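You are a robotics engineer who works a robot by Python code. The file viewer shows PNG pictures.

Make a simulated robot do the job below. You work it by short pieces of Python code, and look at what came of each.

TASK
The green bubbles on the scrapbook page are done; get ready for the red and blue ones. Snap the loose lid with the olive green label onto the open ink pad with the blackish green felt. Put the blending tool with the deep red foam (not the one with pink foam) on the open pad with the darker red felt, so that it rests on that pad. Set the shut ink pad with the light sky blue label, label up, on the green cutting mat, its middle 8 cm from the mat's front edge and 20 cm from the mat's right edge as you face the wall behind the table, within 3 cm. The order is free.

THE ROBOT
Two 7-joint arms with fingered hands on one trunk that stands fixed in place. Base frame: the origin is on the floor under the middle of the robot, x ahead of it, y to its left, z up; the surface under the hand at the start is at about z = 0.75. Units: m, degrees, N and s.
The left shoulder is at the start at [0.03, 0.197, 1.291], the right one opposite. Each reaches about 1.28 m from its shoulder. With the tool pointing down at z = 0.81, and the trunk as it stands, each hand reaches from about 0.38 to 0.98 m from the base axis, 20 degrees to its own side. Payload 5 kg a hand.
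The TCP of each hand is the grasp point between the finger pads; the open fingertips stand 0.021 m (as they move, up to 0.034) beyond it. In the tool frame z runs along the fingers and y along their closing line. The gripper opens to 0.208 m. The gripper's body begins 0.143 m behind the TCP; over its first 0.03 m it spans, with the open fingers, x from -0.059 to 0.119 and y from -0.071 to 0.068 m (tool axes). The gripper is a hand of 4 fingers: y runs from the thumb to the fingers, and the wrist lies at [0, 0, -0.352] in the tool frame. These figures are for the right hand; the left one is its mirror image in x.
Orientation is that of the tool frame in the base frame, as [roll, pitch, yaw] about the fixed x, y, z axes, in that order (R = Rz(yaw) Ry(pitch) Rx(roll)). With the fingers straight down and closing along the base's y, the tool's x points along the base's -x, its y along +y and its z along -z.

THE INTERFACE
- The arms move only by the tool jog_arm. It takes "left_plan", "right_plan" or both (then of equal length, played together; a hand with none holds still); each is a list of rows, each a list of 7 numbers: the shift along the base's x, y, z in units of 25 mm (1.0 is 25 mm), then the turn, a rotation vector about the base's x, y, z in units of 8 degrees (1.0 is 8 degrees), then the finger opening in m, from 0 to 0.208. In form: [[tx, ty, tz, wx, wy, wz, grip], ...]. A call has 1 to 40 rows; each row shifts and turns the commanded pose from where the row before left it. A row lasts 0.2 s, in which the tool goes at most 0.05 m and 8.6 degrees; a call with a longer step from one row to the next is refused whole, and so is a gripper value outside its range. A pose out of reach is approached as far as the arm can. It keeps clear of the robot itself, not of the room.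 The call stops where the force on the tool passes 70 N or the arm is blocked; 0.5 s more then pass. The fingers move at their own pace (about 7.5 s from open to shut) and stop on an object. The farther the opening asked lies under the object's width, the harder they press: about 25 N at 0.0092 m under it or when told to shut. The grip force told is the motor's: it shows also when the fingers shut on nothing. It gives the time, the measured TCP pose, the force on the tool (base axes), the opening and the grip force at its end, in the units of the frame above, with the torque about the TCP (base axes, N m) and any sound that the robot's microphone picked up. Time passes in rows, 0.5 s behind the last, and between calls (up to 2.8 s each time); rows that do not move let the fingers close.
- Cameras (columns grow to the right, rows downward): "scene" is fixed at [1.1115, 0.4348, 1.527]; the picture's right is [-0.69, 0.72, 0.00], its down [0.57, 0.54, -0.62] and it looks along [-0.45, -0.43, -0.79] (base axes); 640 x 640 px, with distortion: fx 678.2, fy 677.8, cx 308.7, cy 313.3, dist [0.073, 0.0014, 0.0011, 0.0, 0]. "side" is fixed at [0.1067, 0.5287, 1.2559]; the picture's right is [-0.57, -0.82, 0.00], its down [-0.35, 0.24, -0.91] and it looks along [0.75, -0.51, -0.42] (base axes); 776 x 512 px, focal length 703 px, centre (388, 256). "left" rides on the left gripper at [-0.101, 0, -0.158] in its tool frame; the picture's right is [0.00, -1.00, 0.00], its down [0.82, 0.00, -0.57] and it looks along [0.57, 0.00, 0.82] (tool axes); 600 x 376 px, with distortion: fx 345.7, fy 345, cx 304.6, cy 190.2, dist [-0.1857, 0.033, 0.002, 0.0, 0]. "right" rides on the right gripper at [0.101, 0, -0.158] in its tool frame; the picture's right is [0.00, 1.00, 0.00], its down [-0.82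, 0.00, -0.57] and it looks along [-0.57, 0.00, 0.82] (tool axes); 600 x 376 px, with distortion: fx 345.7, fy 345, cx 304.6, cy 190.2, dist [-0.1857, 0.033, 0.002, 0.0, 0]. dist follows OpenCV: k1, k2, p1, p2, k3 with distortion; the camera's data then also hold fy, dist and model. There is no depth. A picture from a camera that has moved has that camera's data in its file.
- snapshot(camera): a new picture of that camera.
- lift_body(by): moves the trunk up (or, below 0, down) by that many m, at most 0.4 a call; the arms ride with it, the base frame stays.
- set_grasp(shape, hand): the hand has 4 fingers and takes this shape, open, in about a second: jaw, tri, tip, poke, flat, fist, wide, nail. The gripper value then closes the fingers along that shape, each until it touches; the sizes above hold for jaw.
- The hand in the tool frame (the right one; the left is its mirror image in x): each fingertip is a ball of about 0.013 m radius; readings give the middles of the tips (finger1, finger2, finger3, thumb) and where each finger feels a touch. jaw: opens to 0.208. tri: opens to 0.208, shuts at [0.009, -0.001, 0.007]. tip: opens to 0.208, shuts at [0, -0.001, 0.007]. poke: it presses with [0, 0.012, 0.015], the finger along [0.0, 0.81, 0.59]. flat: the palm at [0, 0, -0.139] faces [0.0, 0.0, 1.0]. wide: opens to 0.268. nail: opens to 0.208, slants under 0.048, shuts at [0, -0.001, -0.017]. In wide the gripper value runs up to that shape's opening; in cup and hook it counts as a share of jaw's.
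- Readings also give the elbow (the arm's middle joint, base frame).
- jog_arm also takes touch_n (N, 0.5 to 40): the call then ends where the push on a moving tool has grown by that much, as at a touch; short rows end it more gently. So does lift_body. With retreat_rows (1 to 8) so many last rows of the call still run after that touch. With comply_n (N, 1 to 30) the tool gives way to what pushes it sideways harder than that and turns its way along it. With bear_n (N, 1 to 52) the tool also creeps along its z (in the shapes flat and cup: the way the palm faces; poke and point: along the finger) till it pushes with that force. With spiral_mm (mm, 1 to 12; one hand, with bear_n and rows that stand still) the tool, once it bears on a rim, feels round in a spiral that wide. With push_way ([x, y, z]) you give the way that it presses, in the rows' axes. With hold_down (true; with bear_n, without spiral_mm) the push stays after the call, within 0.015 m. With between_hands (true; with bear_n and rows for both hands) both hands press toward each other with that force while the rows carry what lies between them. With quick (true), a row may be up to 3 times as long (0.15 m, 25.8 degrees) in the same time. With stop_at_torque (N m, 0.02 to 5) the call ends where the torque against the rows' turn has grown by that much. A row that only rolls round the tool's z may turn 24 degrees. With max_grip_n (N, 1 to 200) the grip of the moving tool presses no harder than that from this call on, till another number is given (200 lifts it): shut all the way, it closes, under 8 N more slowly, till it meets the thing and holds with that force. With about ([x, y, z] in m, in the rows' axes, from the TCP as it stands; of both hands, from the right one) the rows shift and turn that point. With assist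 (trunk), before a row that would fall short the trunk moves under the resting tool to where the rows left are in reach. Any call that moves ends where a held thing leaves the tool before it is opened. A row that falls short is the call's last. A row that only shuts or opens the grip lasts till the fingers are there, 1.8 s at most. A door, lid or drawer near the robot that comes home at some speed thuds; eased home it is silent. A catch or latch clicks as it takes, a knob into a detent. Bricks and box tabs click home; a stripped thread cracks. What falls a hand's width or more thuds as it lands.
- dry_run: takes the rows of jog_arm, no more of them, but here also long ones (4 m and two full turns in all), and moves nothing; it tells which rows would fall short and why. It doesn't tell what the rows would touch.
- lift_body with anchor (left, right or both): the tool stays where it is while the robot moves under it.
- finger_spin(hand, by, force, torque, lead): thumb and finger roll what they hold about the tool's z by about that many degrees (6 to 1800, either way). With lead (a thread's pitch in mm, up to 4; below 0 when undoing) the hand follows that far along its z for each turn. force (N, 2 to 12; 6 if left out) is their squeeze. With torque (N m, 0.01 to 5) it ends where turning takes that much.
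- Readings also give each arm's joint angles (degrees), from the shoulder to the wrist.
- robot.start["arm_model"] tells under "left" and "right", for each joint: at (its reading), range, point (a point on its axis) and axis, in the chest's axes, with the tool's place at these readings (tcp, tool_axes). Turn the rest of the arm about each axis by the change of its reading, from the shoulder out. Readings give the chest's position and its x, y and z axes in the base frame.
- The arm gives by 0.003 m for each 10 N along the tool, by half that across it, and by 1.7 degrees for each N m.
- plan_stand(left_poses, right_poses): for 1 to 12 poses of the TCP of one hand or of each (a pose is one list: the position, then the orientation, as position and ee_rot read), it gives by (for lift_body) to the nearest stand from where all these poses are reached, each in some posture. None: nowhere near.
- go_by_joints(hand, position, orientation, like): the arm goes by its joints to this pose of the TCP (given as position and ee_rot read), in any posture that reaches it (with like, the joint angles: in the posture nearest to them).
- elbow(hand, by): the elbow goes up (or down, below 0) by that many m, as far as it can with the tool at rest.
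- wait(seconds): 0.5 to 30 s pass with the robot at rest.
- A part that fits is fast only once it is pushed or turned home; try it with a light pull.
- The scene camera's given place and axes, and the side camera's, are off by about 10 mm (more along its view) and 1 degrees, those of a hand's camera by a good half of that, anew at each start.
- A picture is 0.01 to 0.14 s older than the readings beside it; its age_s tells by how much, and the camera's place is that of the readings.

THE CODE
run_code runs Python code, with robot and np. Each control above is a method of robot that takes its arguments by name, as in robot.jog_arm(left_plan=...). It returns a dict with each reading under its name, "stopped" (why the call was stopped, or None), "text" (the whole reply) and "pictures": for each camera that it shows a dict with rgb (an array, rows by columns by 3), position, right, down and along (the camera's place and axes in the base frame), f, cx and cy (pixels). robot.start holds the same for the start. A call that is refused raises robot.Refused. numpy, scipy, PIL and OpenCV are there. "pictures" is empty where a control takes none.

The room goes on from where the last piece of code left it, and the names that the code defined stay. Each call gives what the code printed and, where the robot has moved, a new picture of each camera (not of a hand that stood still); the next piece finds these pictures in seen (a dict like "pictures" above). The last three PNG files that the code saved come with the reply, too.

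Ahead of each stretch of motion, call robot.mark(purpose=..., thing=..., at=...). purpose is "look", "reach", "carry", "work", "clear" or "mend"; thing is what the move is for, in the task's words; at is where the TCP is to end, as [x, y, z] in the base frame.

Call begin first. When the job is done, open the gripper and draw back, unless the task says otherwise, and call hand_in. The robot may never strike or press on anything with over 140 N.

Request:
begin()

```text
The code runs in /workdir/runs/start0.
time: 0.0
left_position: [0.7666, 0.3949, 1.0102]
left_ee_rot: [-180.0, -0.1, 180.0]
left_contact_force: [-0.3, -0.3, -0.3]
left_wrist_torque: [0.03, 0.01, -0.05]
left_gripper_width: 0.2078
left_finger_force: 0.1
left_shape: jaw
left_fingertips: [[-0.037, 0.1167, 0.0076], [-0.0003, 0.1176, 0.0081], [0.0377, 0.1164, 0.0076], [0.0, -0.1203, 0.0063]]
left_joint angles: [6.3, 41.6, -9.6, 79.9, -16.1, 55.0, 85.5]
left_elbow: [0.3766, 0.3505, 1.5861]
right_position: [0.702, -0.2727, 1.0162]
right_ee_rot: [180.0, 0.1, 179.9]
right_contact_force: [-0.7, 1.2, 0.3]
right_wrist_torque: [-0.04, 0.0, -0.02]
right_gripper_width: 0.2077
right_finger_force: 0.0
right_shape: jaw
right_fingertips: [[0.0371, 0.115, 0.009], [-0.0003, 0.116, 0.0088], [-0.0371, 0.1163, 0.0094], [0.0002, -0.1196, 0.0061]]
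right_joint angles: [-3.6, 35.5, -10.1, 97.0, -19.3, 47.7, -81.6]
right_elbow: [0.3439, -0.3099, 1.6358]
trunk travel left (down, up): [-0.144, 0.346]
chest position: [0.0056, 0.0004, 1.2897]
chest axes: [[1.0, -0.0002, -0.0045], [0.0002, 1.0, -0.0005], [0.0045, 0.0005, 1.0]]
at 0 s; pictures: scene, right, left, side
```

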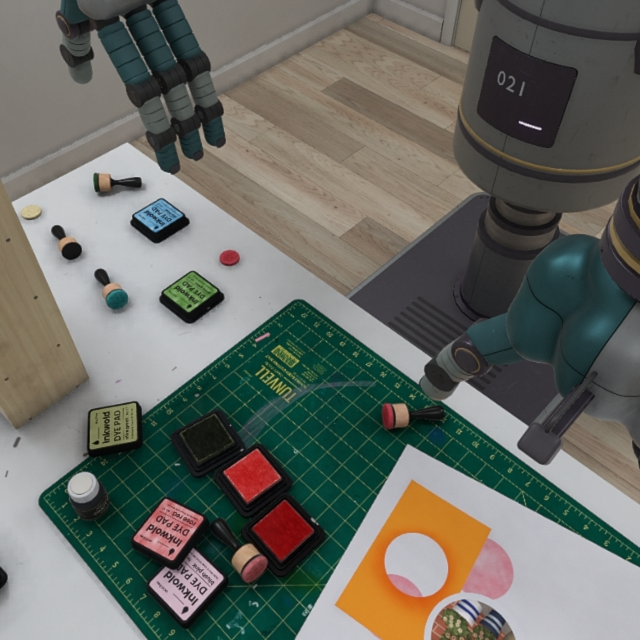

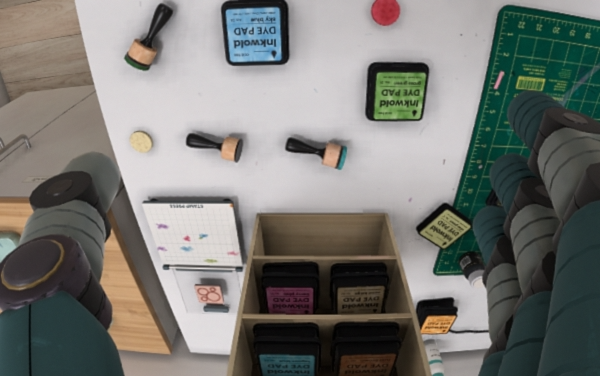

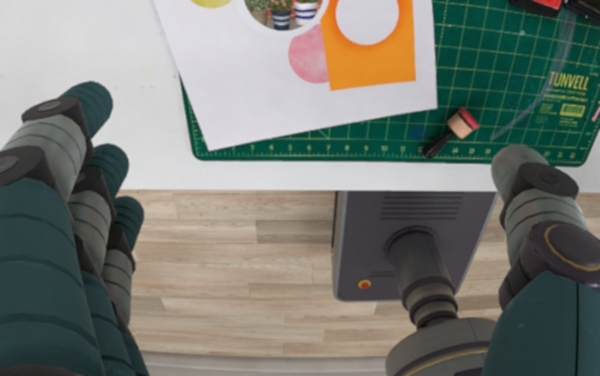

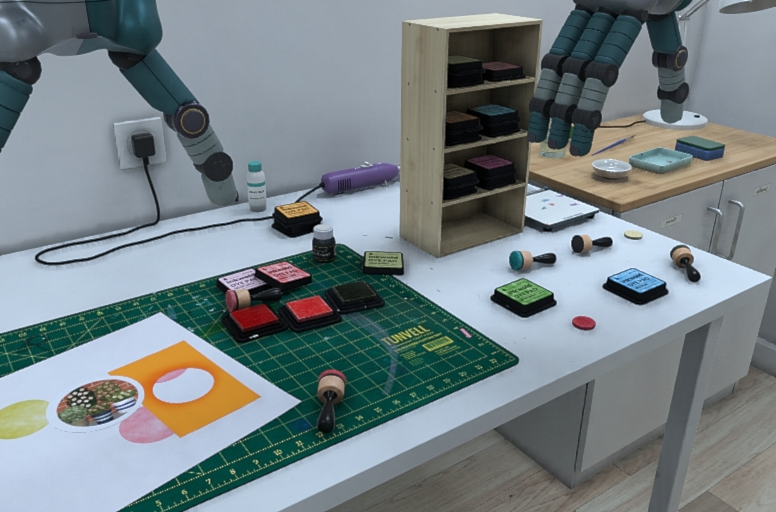

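```python
import numpy as np, cv2, json
from PIL import Image
S=robot.start
print(S.keys())
for k,p in S['pictures'].items():
    print(k,{a:(b if a!='rgb' else b.shape) for a,b in p.items()})
print(S['arm_model'])
def crop(p,box,s,name):
    im=Image.fromarray(p['rgb'] if isinstance(p,dict) else p).crop(box)
    im=im.resize((int(im.width*s),int(im.height*s)),Image.BICUBIC); im.save(name)
P0=S['pictures']
crop(P0['scene'],(30,370,350,640),4,'a.png')
crop(P0['side'],(200,200,540,450),4,'b.png')
crop(P0['right'],(0,0,600,376),2.2,'c.png')
```

```text
dict_keys(['stopped', 'text', 'time', 'left_position', 'left_ee_rot', 'left_contact_force', 'left_wrist_torque', 'left_gripper_width', 'left_finger_force', 'left_shape', 'left_fingertips', 'left_joint angles', 'left_elbow', 'right_position', 'right_ee_rot', 'right_contact_force', 'right_wrist_torque', 'right_gripper_width', 'right_finger_force', 'right_shape', 'right_fingertips', 'right_joint angles', 'right_elbow', 'trunk travel left (down, up)', 'chest position', 'chest axes', 'pictures', 'arm_model'])
scene {'position': array([1.1115, 0.4348, 1.527 ]), 'right': array([-0.6931,  0.7208,  0.    ]), 'down': array([ 0.5667,  0.5448, -0.6181]), 'along': array([-0.4456, -0.4284, -0.7861]), 'f': 678.2, 'cx': 308.7, 'cy': 313.3, 'fy': 677.8, 'dist': array([0.073 , 0.0014, 0.0011, 0.    , 0.    ]), 'model': 'radial', 'age_s': 0.024, 'rgb': (640, 640, 3)}
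right {'position': array([ 0.6001, -0.2719,  1.1727]), 'right': array([ 3.2e-03,  1.0e+00, -3.0e-04]), 'down': array([ 0.8215, -0.0024,  0.5701]), 'along': array([ 0.5701, -0.0021, -0.8216]), 'f': 345.7, 'cx': 304.6, 'cy': 190.2, 'fy': 345.0, 'dist': array([-0.1857,  0.033 ,  0.002 ,  0.    ,  0.    ]), 'model': 'radial', 'age_s': 0.033, 'rgb': (376, 600, 3)}
left {'position': array([0.8691, 0.3962, 1.1669]), 'right': array([ 4.3e-03, -1.0e+00,  9.0e-04]), 'down': array([-0.82  , -0.0029,  0.5724]), 'along': array([-0.5723, -0.0031, -0.82  ]), 'f': 345.7, 'cx': 304.6, 'cy': 190.2, 'fy': 345.0, 'dist': array([-0.1857,  0.033 ,  0.002 ,  0.    ,  0.    ]), 'model': 'radial', 'age_s': 0.038, 'rgb': (376, 600, 3)}
side {'position': array([0.1067, 0.5287, 1.2559]), 'right': array([-0.5669, -0.8238,  0.    ]), 'down': array([-0.3473,  0.239 , -0.9068]), 'along': array([ 0.747 , -0.514 , -0.4216]), 'f': 703.4, 'cx': 388.0, 'cy': 256.0, 'age_s': 0.027, 'rgb': (512, 776, 3)}
{'left': {'at': [6.33, 41.63, -9.56, 79.88, -16.07, 55.05, 85.53], 'range': [[-129.0, 129.0], [-84.0, 118.0], [-147.0, 147.0], [2.0, 147.0], [-164.0, 164.0], [-115.0, 115.0], [-172.0, 172.0]], 'point': [[0.0249, 0.1353, -0.1653], [0.0242, 0.1963, 0.0019], [0.1185, 0.2429, 0.0995], [0.3695, 0.352, 0.2973], [0.5081, 0.3747, 0.2514], [0.7548, 0.3939, 0.0813], [0.7554, 0.394, 0.0113]], 'axis': [[-0.0042, 0.3425, 0.9395], [-0.1086, 0.9338, -0.3409], [-0.6573, -0.3247, -0.6801], [-0.231, 0.9458, -0.2283], [-0.8217, -0.064, 0.5663], [-0.0778, 0.997, -0.0002], [-0.008, -0.0004, 1.0]], 'slides': [False, False, False, False, False, False, False], 'tcp': [0.7577, 0.3941, -0.2708], 'tool_axes': [[-1.0, 0.0002, -0.008], [0.0002, 1.0, 0.0004], [0.008, 0.0004, -1.0]]}, 'right': {'at': [-3.56, 35.49, -10.06, 96.97, -19.28, 47.74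, -81.62], 'range': [[-129.0, 129.0], [-84.0, 118.0], [-147.0, 147.0], [2.0, 147.0], [-164.0, 164.0], [-115.0, 115.0], [-172.0, 172.0]], 'point': [[0.0249, -0.1363, -0.1654], [0.0242, -0.1975, 0.0017], [0.1068, -0.2327, 0.1136], [0.3348, -0.3116, 0.3499], [0.4679, -0.3064, 0.2861], [0.6894, -0.2738, 0.086], [0.69, -0.2738, 0.016]], 'axis': [[0.0042, 0.3433, -0.9392], [-0.0636, 0.9374, 0.3424], [0.576, -0.2457, 0.7797], [0.0798, 0.9661, 0.2455], [0.7377, 0.1085, -0.6664], [-0.146, 0.9893, -0.0006], [0.0082, 0.0006, -1.0]], 'slides': [False, False, False, False, False, False, False], 'tcp': [0.6923, -0.2736, -0.2662], 'tool_axes': [[-1.0, -0.0004, -0.0082], [-0.0004, 1.0, 0.0006], [0.0082, 0.0006, -1.0]]}}
at 0 s; pictures: a.png, b.png, c.png
```

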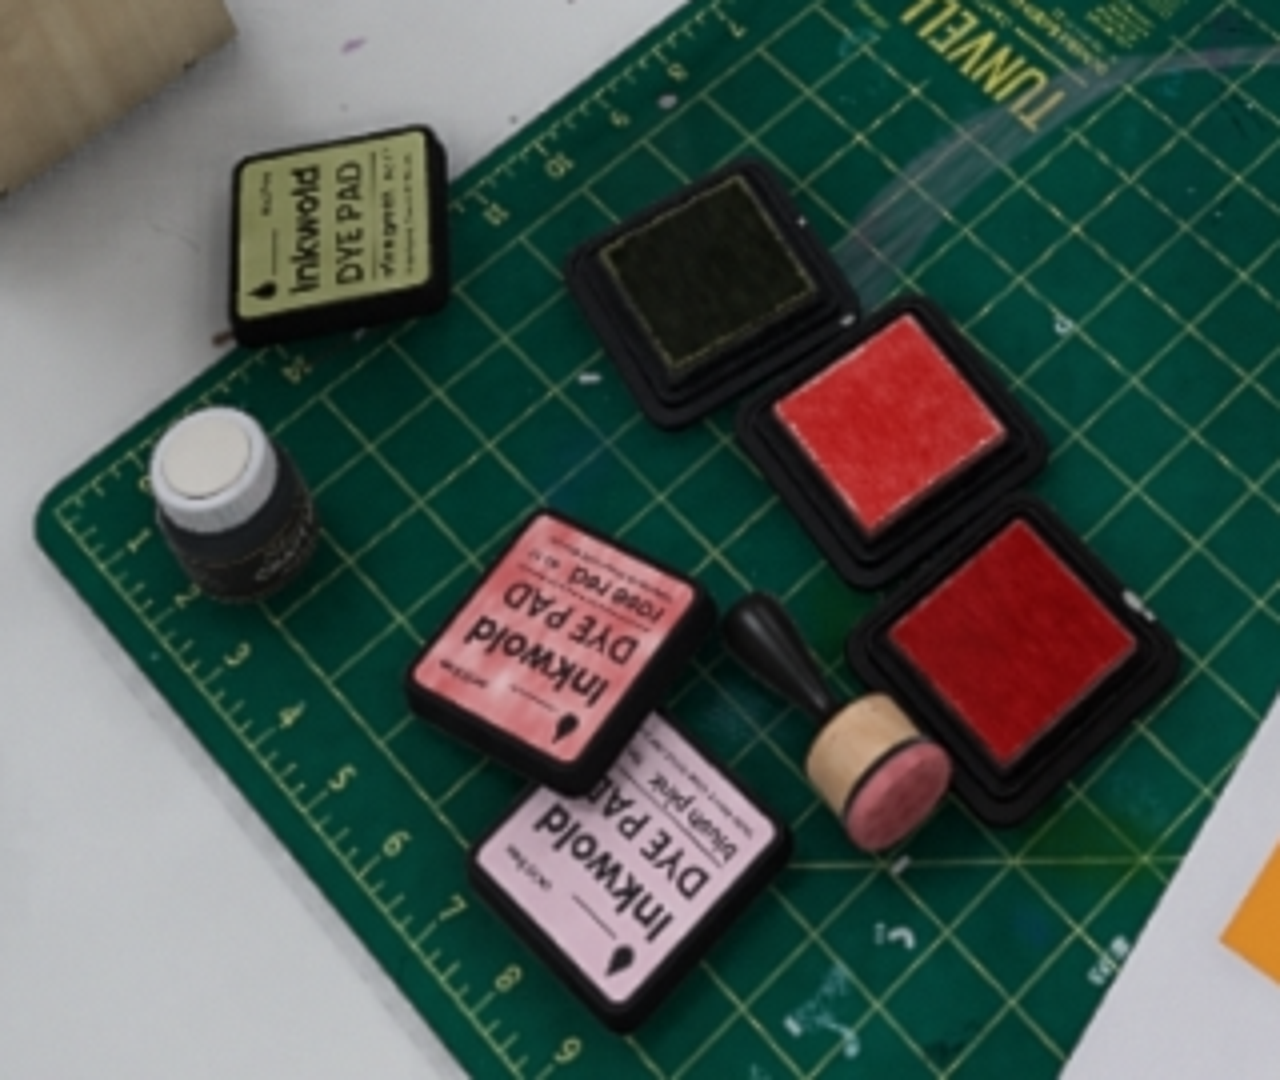

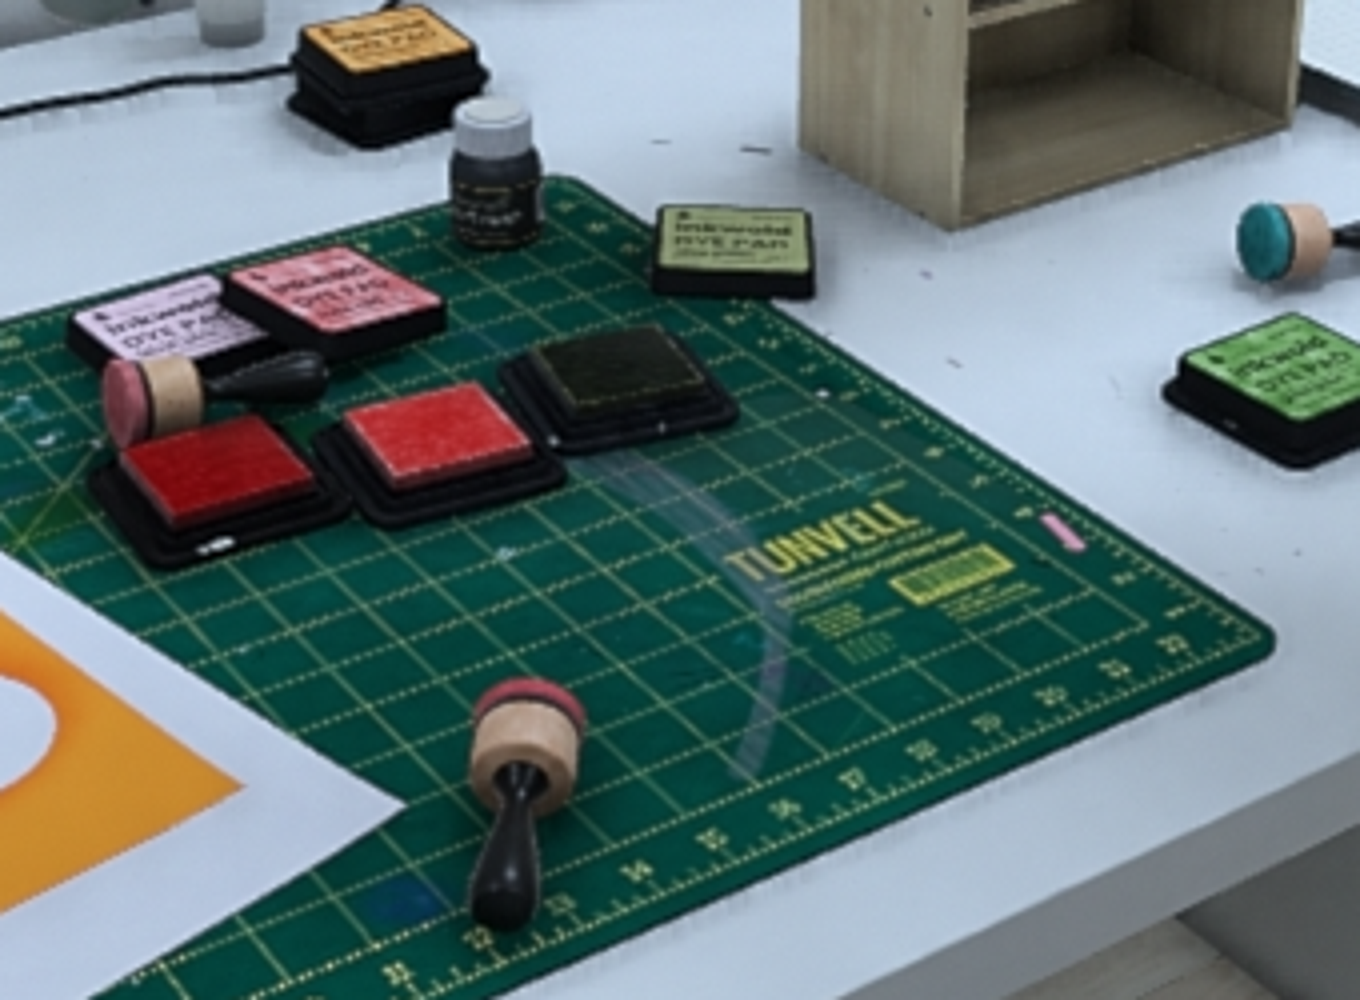

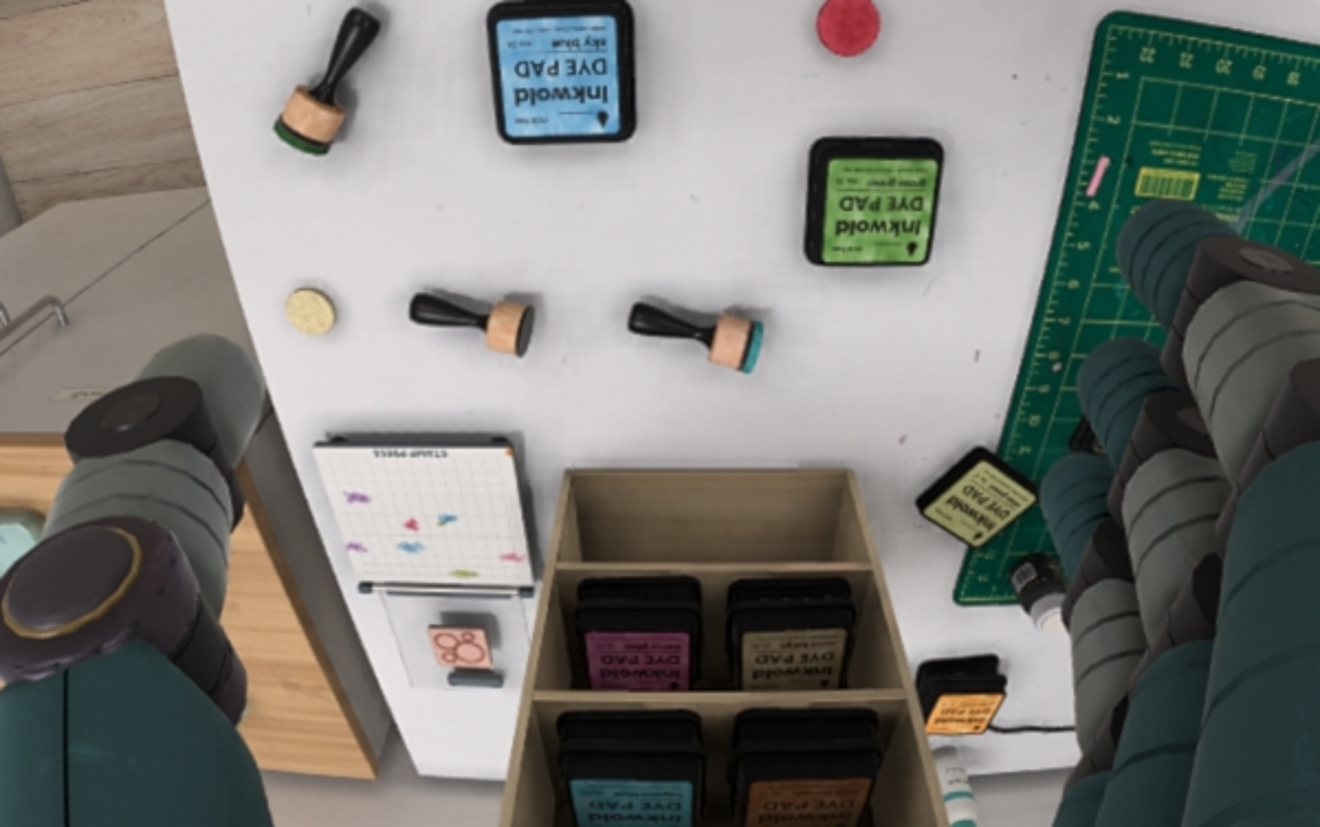

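```python
from scipy.spatial.transform import Rotation as Rot
def avg(cam,n=6):
    ps=[robot.snapshot(camera=cam)['pictures'][cam] for i in range(n)]
    p=dict(ps[-1]); p['rgb']=np.mean([q['rgb'].astype(float) for q in ps],0).round().astype(np.uint8)
    return p
A={c:avg(c) for c in ['scene','side','left','right']}
def Kd(p):
    K=np.array([[p['f'],0,p['cx']],[0,p.get('fy',p['f']),p['cy']],[0,0,1.]])
    return K,np.array(p.get('dist',np.zeros(5)),float)
def Rc(p):
    R=np.array([p['right'],p['down'],p['along']],float).T
    u,_,v=np.linalg.svd(R); return u@v
def ray(p,uv):
    K,d=Kd(p)
    n=cv2.undistortPointsIter(np.array([[uv]],float),K,d,None,None,(3,100,1e-10))[0,0]
    r=Rc(p)@np.array([n[0],n[1],1.]); return r/np.linalg.norm(r)
def onz(p,uv,z):
    r=ray(p,uv); o=np.array(p['position']); return o+r*(z-o[2])/r[2]
def proj(p,X):
    K,d=Kd(p); X=np.atleast_2d(X).astype(float)
    c=(X-np.array(p['position']))@Rc(p)
    return cv2.projectPoints(c,np.zeros(3),np.zeros(3),K,d)[0][:,0]
def tri(obs):
    M=np.zeros((3,3));b=np.zeros(3)
    for p,uv in obs:
        r=ray(p,uv);Q=np.eye(3)-np.outer(r,r);M+=Q;b+=Q@np.array(p['position'])
    X=np.linalg.solve(M,b); return X,[np.round(proj(p,X)[0]-uv,1) for p,uv in obs]
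def gcrop(p,box,s,name,step=10,pts=None,gamma=1.0,lines=None):
    rgb=p['rgb']
    if gamma!=1: rgb=(255*(rgb/255.)**gamma).astype(np.uint8)
    im=Image.fromarray(rgb).crop(box); im=np.array(im.resize((int(im.width*s),int(im.height*s)),Image.BICUBIC))
    f=lambda u,v:(int(round((u-box[0]+.5)*s-.5)),int(round((v-box[1]+.5)*s-.5)))
    for u in range((box[0]//step+1)*step,box[2],step):
        x=f(u,0)[0]; cv2.line(im,(x,0),(x,8),(255,0,255),1); cv2.putText(im,str(u),(x-12,20),0,0.4,(255,0,255),1)
        for v in range((box[1]//step+1)*step,box[3],step): cv2.circle(im,f(u,v),1,(255,0,255),-1)
    for v in range((box[1]//step+1)*step,box[3],step):
        y=f(0,v)[1]; cv2.putText(im,str(v),(0,y+4),0,0.4,(255,0,255),1)
    if pts is not None:
        for q in pts: cv2.drawMarker(im,f(*q),(0,255,255),0,9,1)
    if lines is not None:
        for L in lines: cv2.polylines(im,[np.array([f(*q) for q in L],np.int32)],False,(0,255,255),1,cv2.LINE_AA)
    Image.fromarray(im).save(name)
def ortho(p,x0,x1,y0,y1,z,res=0.0005,gamma=1.0):
    xs=np.arange(x1,x0,-res); ys=np.arange(y1,y0,-res)
    X,Y=np.meshgrid(xs,ys,indexing='ij')
    pts=np.stack([X.ravel(),Y.ravel(),np.full(X.size,z)],1)
    c=(pts-np.array(p['position']))@Rc(p); K,d=Kd(p)
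    x=c[:,0]/c[:,2];y=c[:,1]/c[:,2];r2=x*x+y*y;k=1+d[0]*r2+d[1]*r2*r2
    u=K[0,0]*(x*k+2*d[2]*x*y+d[3]*(r2+2*x*x))+K[0,2]; v=K[1,1]*(y*k+d[2]*(r2+2*y*y)+2*d[3]*x*y)+K[1,2]
    u[c[:,2]<0.01]=-100
    im=cv2.remap(p['rgb'],u.reshape(X.shape).astype(np.float32),v.reshape(X.shape).astype(np.float32),cv2.INTER_CUBIC)
    if gamma!=1: im=(255*(im/255.)**gamma).astype(np.uint8)
    return im
def ogrid(im,x0,x1,y0,y1,res,step=0.05):
    im=im.copy()
    for x in np.arange(np.ceil(x0/step)*step,x1,step):
        r=int(round((x1-x)/res)); cv2.putText(im,'%.2f'%x,(0,r+4),0,0.4,(255,0,255),1)
        for y in np.arange(np.ceil(y0/step)*step,y1,step):
            c=int(round((y1-y)/res)); cv2.drawMarker(im,(c,r),(255,0,255),0,6,1)
    for y in np.arange(np.ceil(y0/step)*step,y1,step):
        cv2.putText(im,'%.2f'%y,(int((y1-y)/res)-15,12),0,0.4,(255,0,255),1)
    return im
B=(0.38,1.0,-0.55,0.65)
for c,n in zip(['scene','side'],'ab'):
    Image.fromarray(ogrid(ortho(A[c],*B,0.752,0.0008),*B,0.0008)).save(n+'.png')
l=ortho(A['left'],*B,0.752,0.0008); r=ortho(A['right'],*B,0.752,0.0008); l[:,750:]=r[:,750:]
Image.fromarray(ogrid(l,*B,0.0008)).save('c.png')
```

```text
at 0 s; pictures: a.png, b.png, c.png
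```

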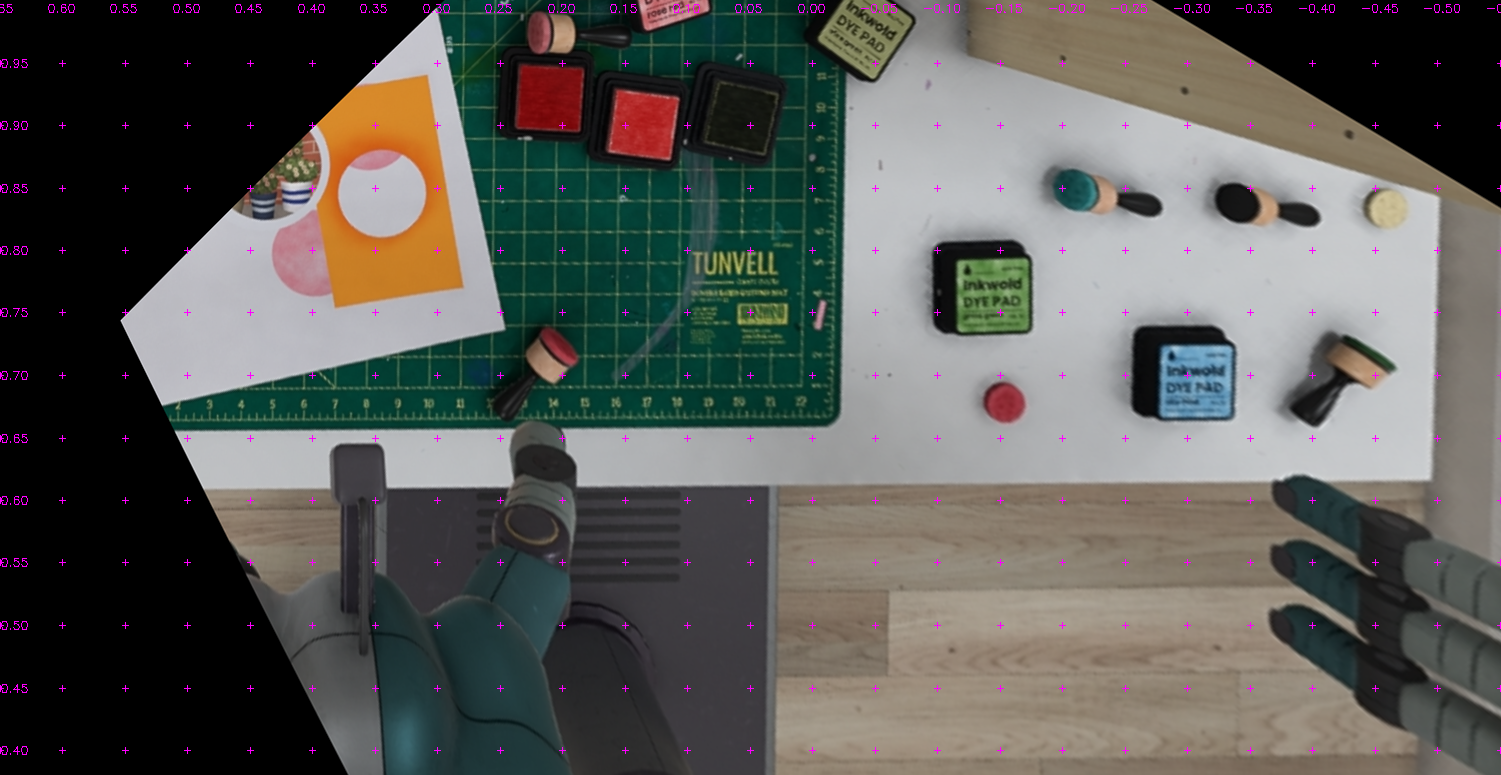

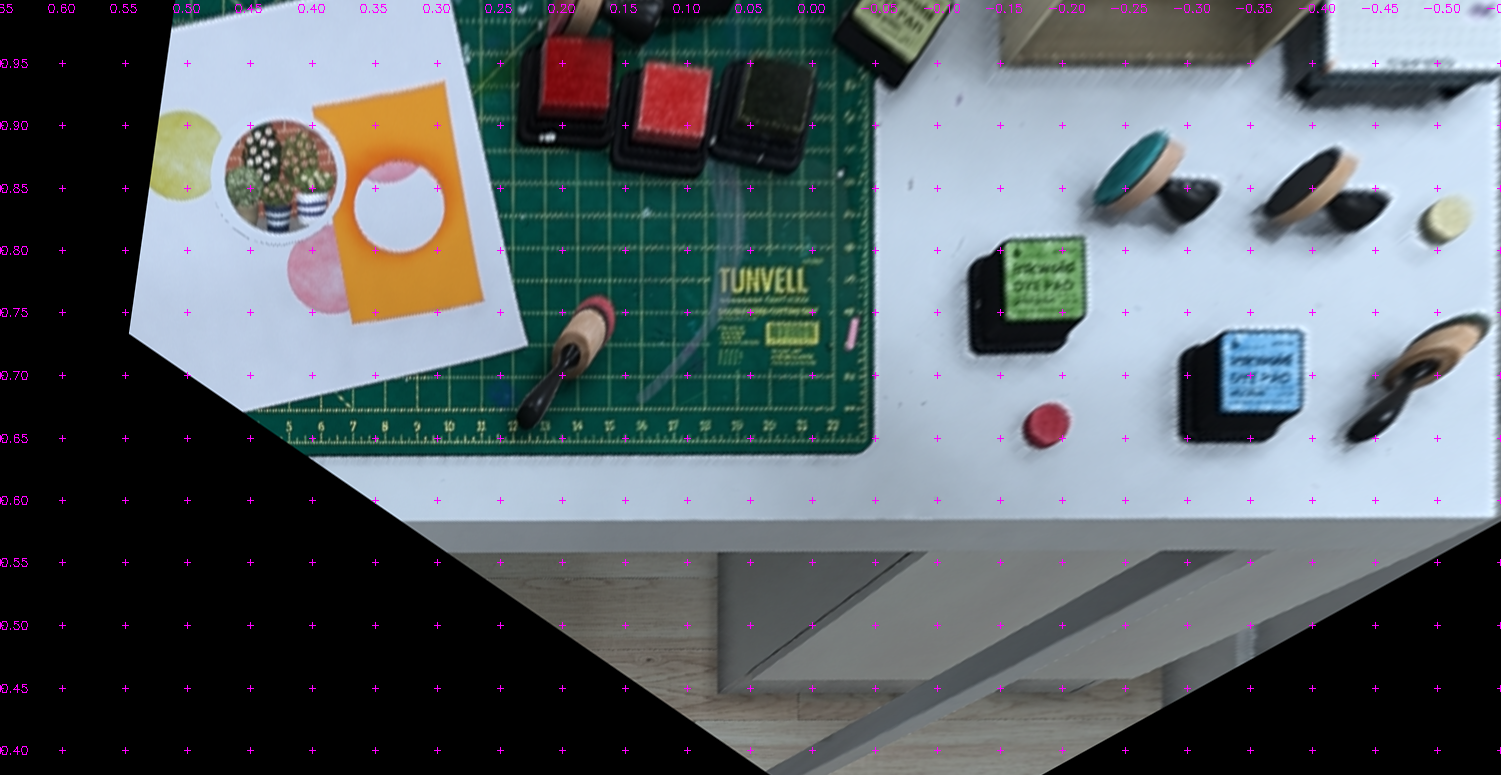

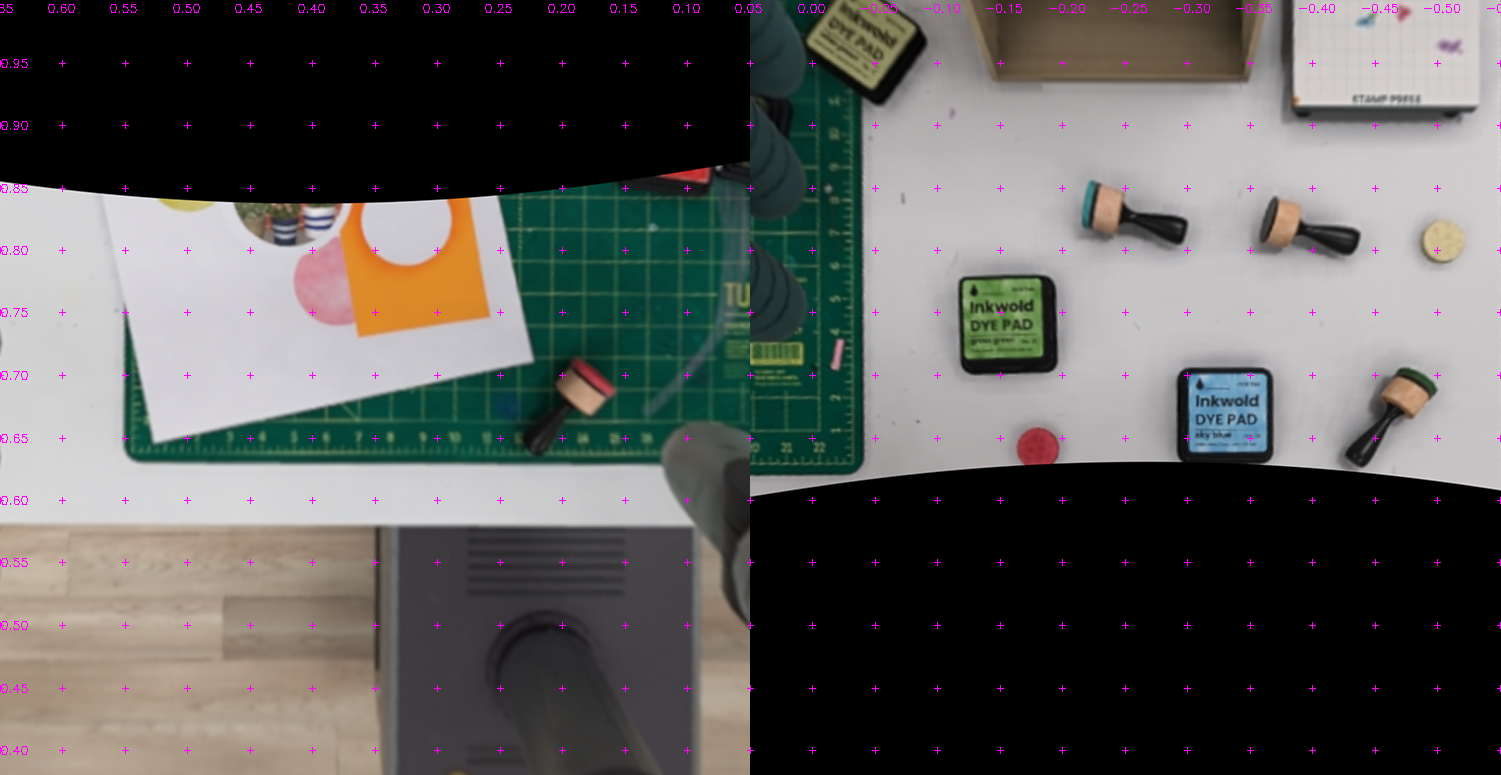

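```python
def pose(r,h): return np.array(r[h+'_position'],float), Rot.from_euler('xyz',r[h+'_ee_rot'],degrees=True).as_matrix()
def tips(r,h):
    p,R=pose(r,h); return p+np.array(r[h+'_fingertips'])@R.T
def circ(p,X,rad=0.013):
    d=X-np.array(p['position']); D=np.linalg.norm(d); d/=D; a=np.cross(d,[0.1,0.2,1]);a/=np.linalg.norm(a);b=np.cross(d,a)
    t=np.linspace(0,2*np.pi,40); return proj(p,X+rad*(np.outer(np.cos(t),a)+np.outer(np.sin(t),b)))
T=np.vstack([tips(S,'left'),tips(S,'right')])
print(T)
for c in A: print(c,proj(A[c],T).round(1).tolist())
def mont(names,out,cols=2):
    ims=[Image.open(n) for n in names]; w=max(i.width for i in ims);h=max(i.height for i in ims)
    M=Image.new('RGB',(w*cols,h*((len(ims)+cols-1)//cols)))
    for k,i in enumerate(ims): M.paste(i,(w*(k%cols),h*(k//cols)))
    M.save(out)
import os
L=lambda c:[circ(A[c],X) for X in T]
gcrop(A['scene'],(145,115,235,185),8,'/tmp/1.png',lines=L('scene'),gamma=.7)
gcrop(A['scene'],(395,345,485,415),8,'/tmp/2.png',lines=L('scene'),gamma=.7)
gcrop(A['side'],(180,150,270,220),8,'/tmp/3.png',lines=L('side'),gamma=.7)
gcrop(A['side'],(515,100,605,170),8,'/tmp/4.png',lines=L('side'),gamma=.7)
gcrop(A['side'],(630,70,720,140),8,'/tmp/5.png',lines=L('side'),gamma=.7)
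mont(['/tmp/%d.png'%i for i in (1,2,3,4,5)],'a.png')
gcrop(A['left'],(0,0,600,376),2.4,'b.png',step=50,lines=L('left')[:4],gamma=.7)
gcrop(A['right'],(0,0,600,376),2.4,'c.png',step=50,lines=L('right')[4:],gamma=.7)
```

```text
[[ 0.80358668  0.5116      1.00253543]
 [ 0.76688586  0.5125      1.00209949]
 [ 0.72888679  0.5113      1.00266581]
 [ 0.766589    0.2746      1.00390001]
 [ 0.66511653 -0.15763545  1.00713526]
 [ 0.70251782 -0.15670073  1.00740054]
 [ 0.73931927 -0.15646496  1.00686477]
 [ 0.70160191 -0.39229949  1.01009966]]
scene [[672.5, 572.7], [695.5, 538.5], [716.0, 502.9], [441.4, 356.9], [215.4, 111.8], [193.1, 125.1], [169.9, 139.0], [80.2, 47.7]]
side [[-33.2, 237.9], [-29.2, 252.5], [-22.0, 267.4], [229.2, 196.8], [588.1, 149.5], [564.9, 142.6], [543.7, 136.7], [678.2, 115.6]]
left [[92.0, 116.0], [109.0, 172.3], [127.8, 221.8], [506.8, 175.7], [992.9, 289.9], [1189.2, 269.3], [1543.2, 232.0], [4603.5, 470.5]]
right [[2710.3, 405.8], [3935.6, 372.8], [6290.7, 252.8], [1109.8, 251.6], [514.2, 115.2], [497.7, 173.1], [481.0, 220.1], [102.9, 175.4]]
at 0 s; pictures: a.png, b.png, c.png
```

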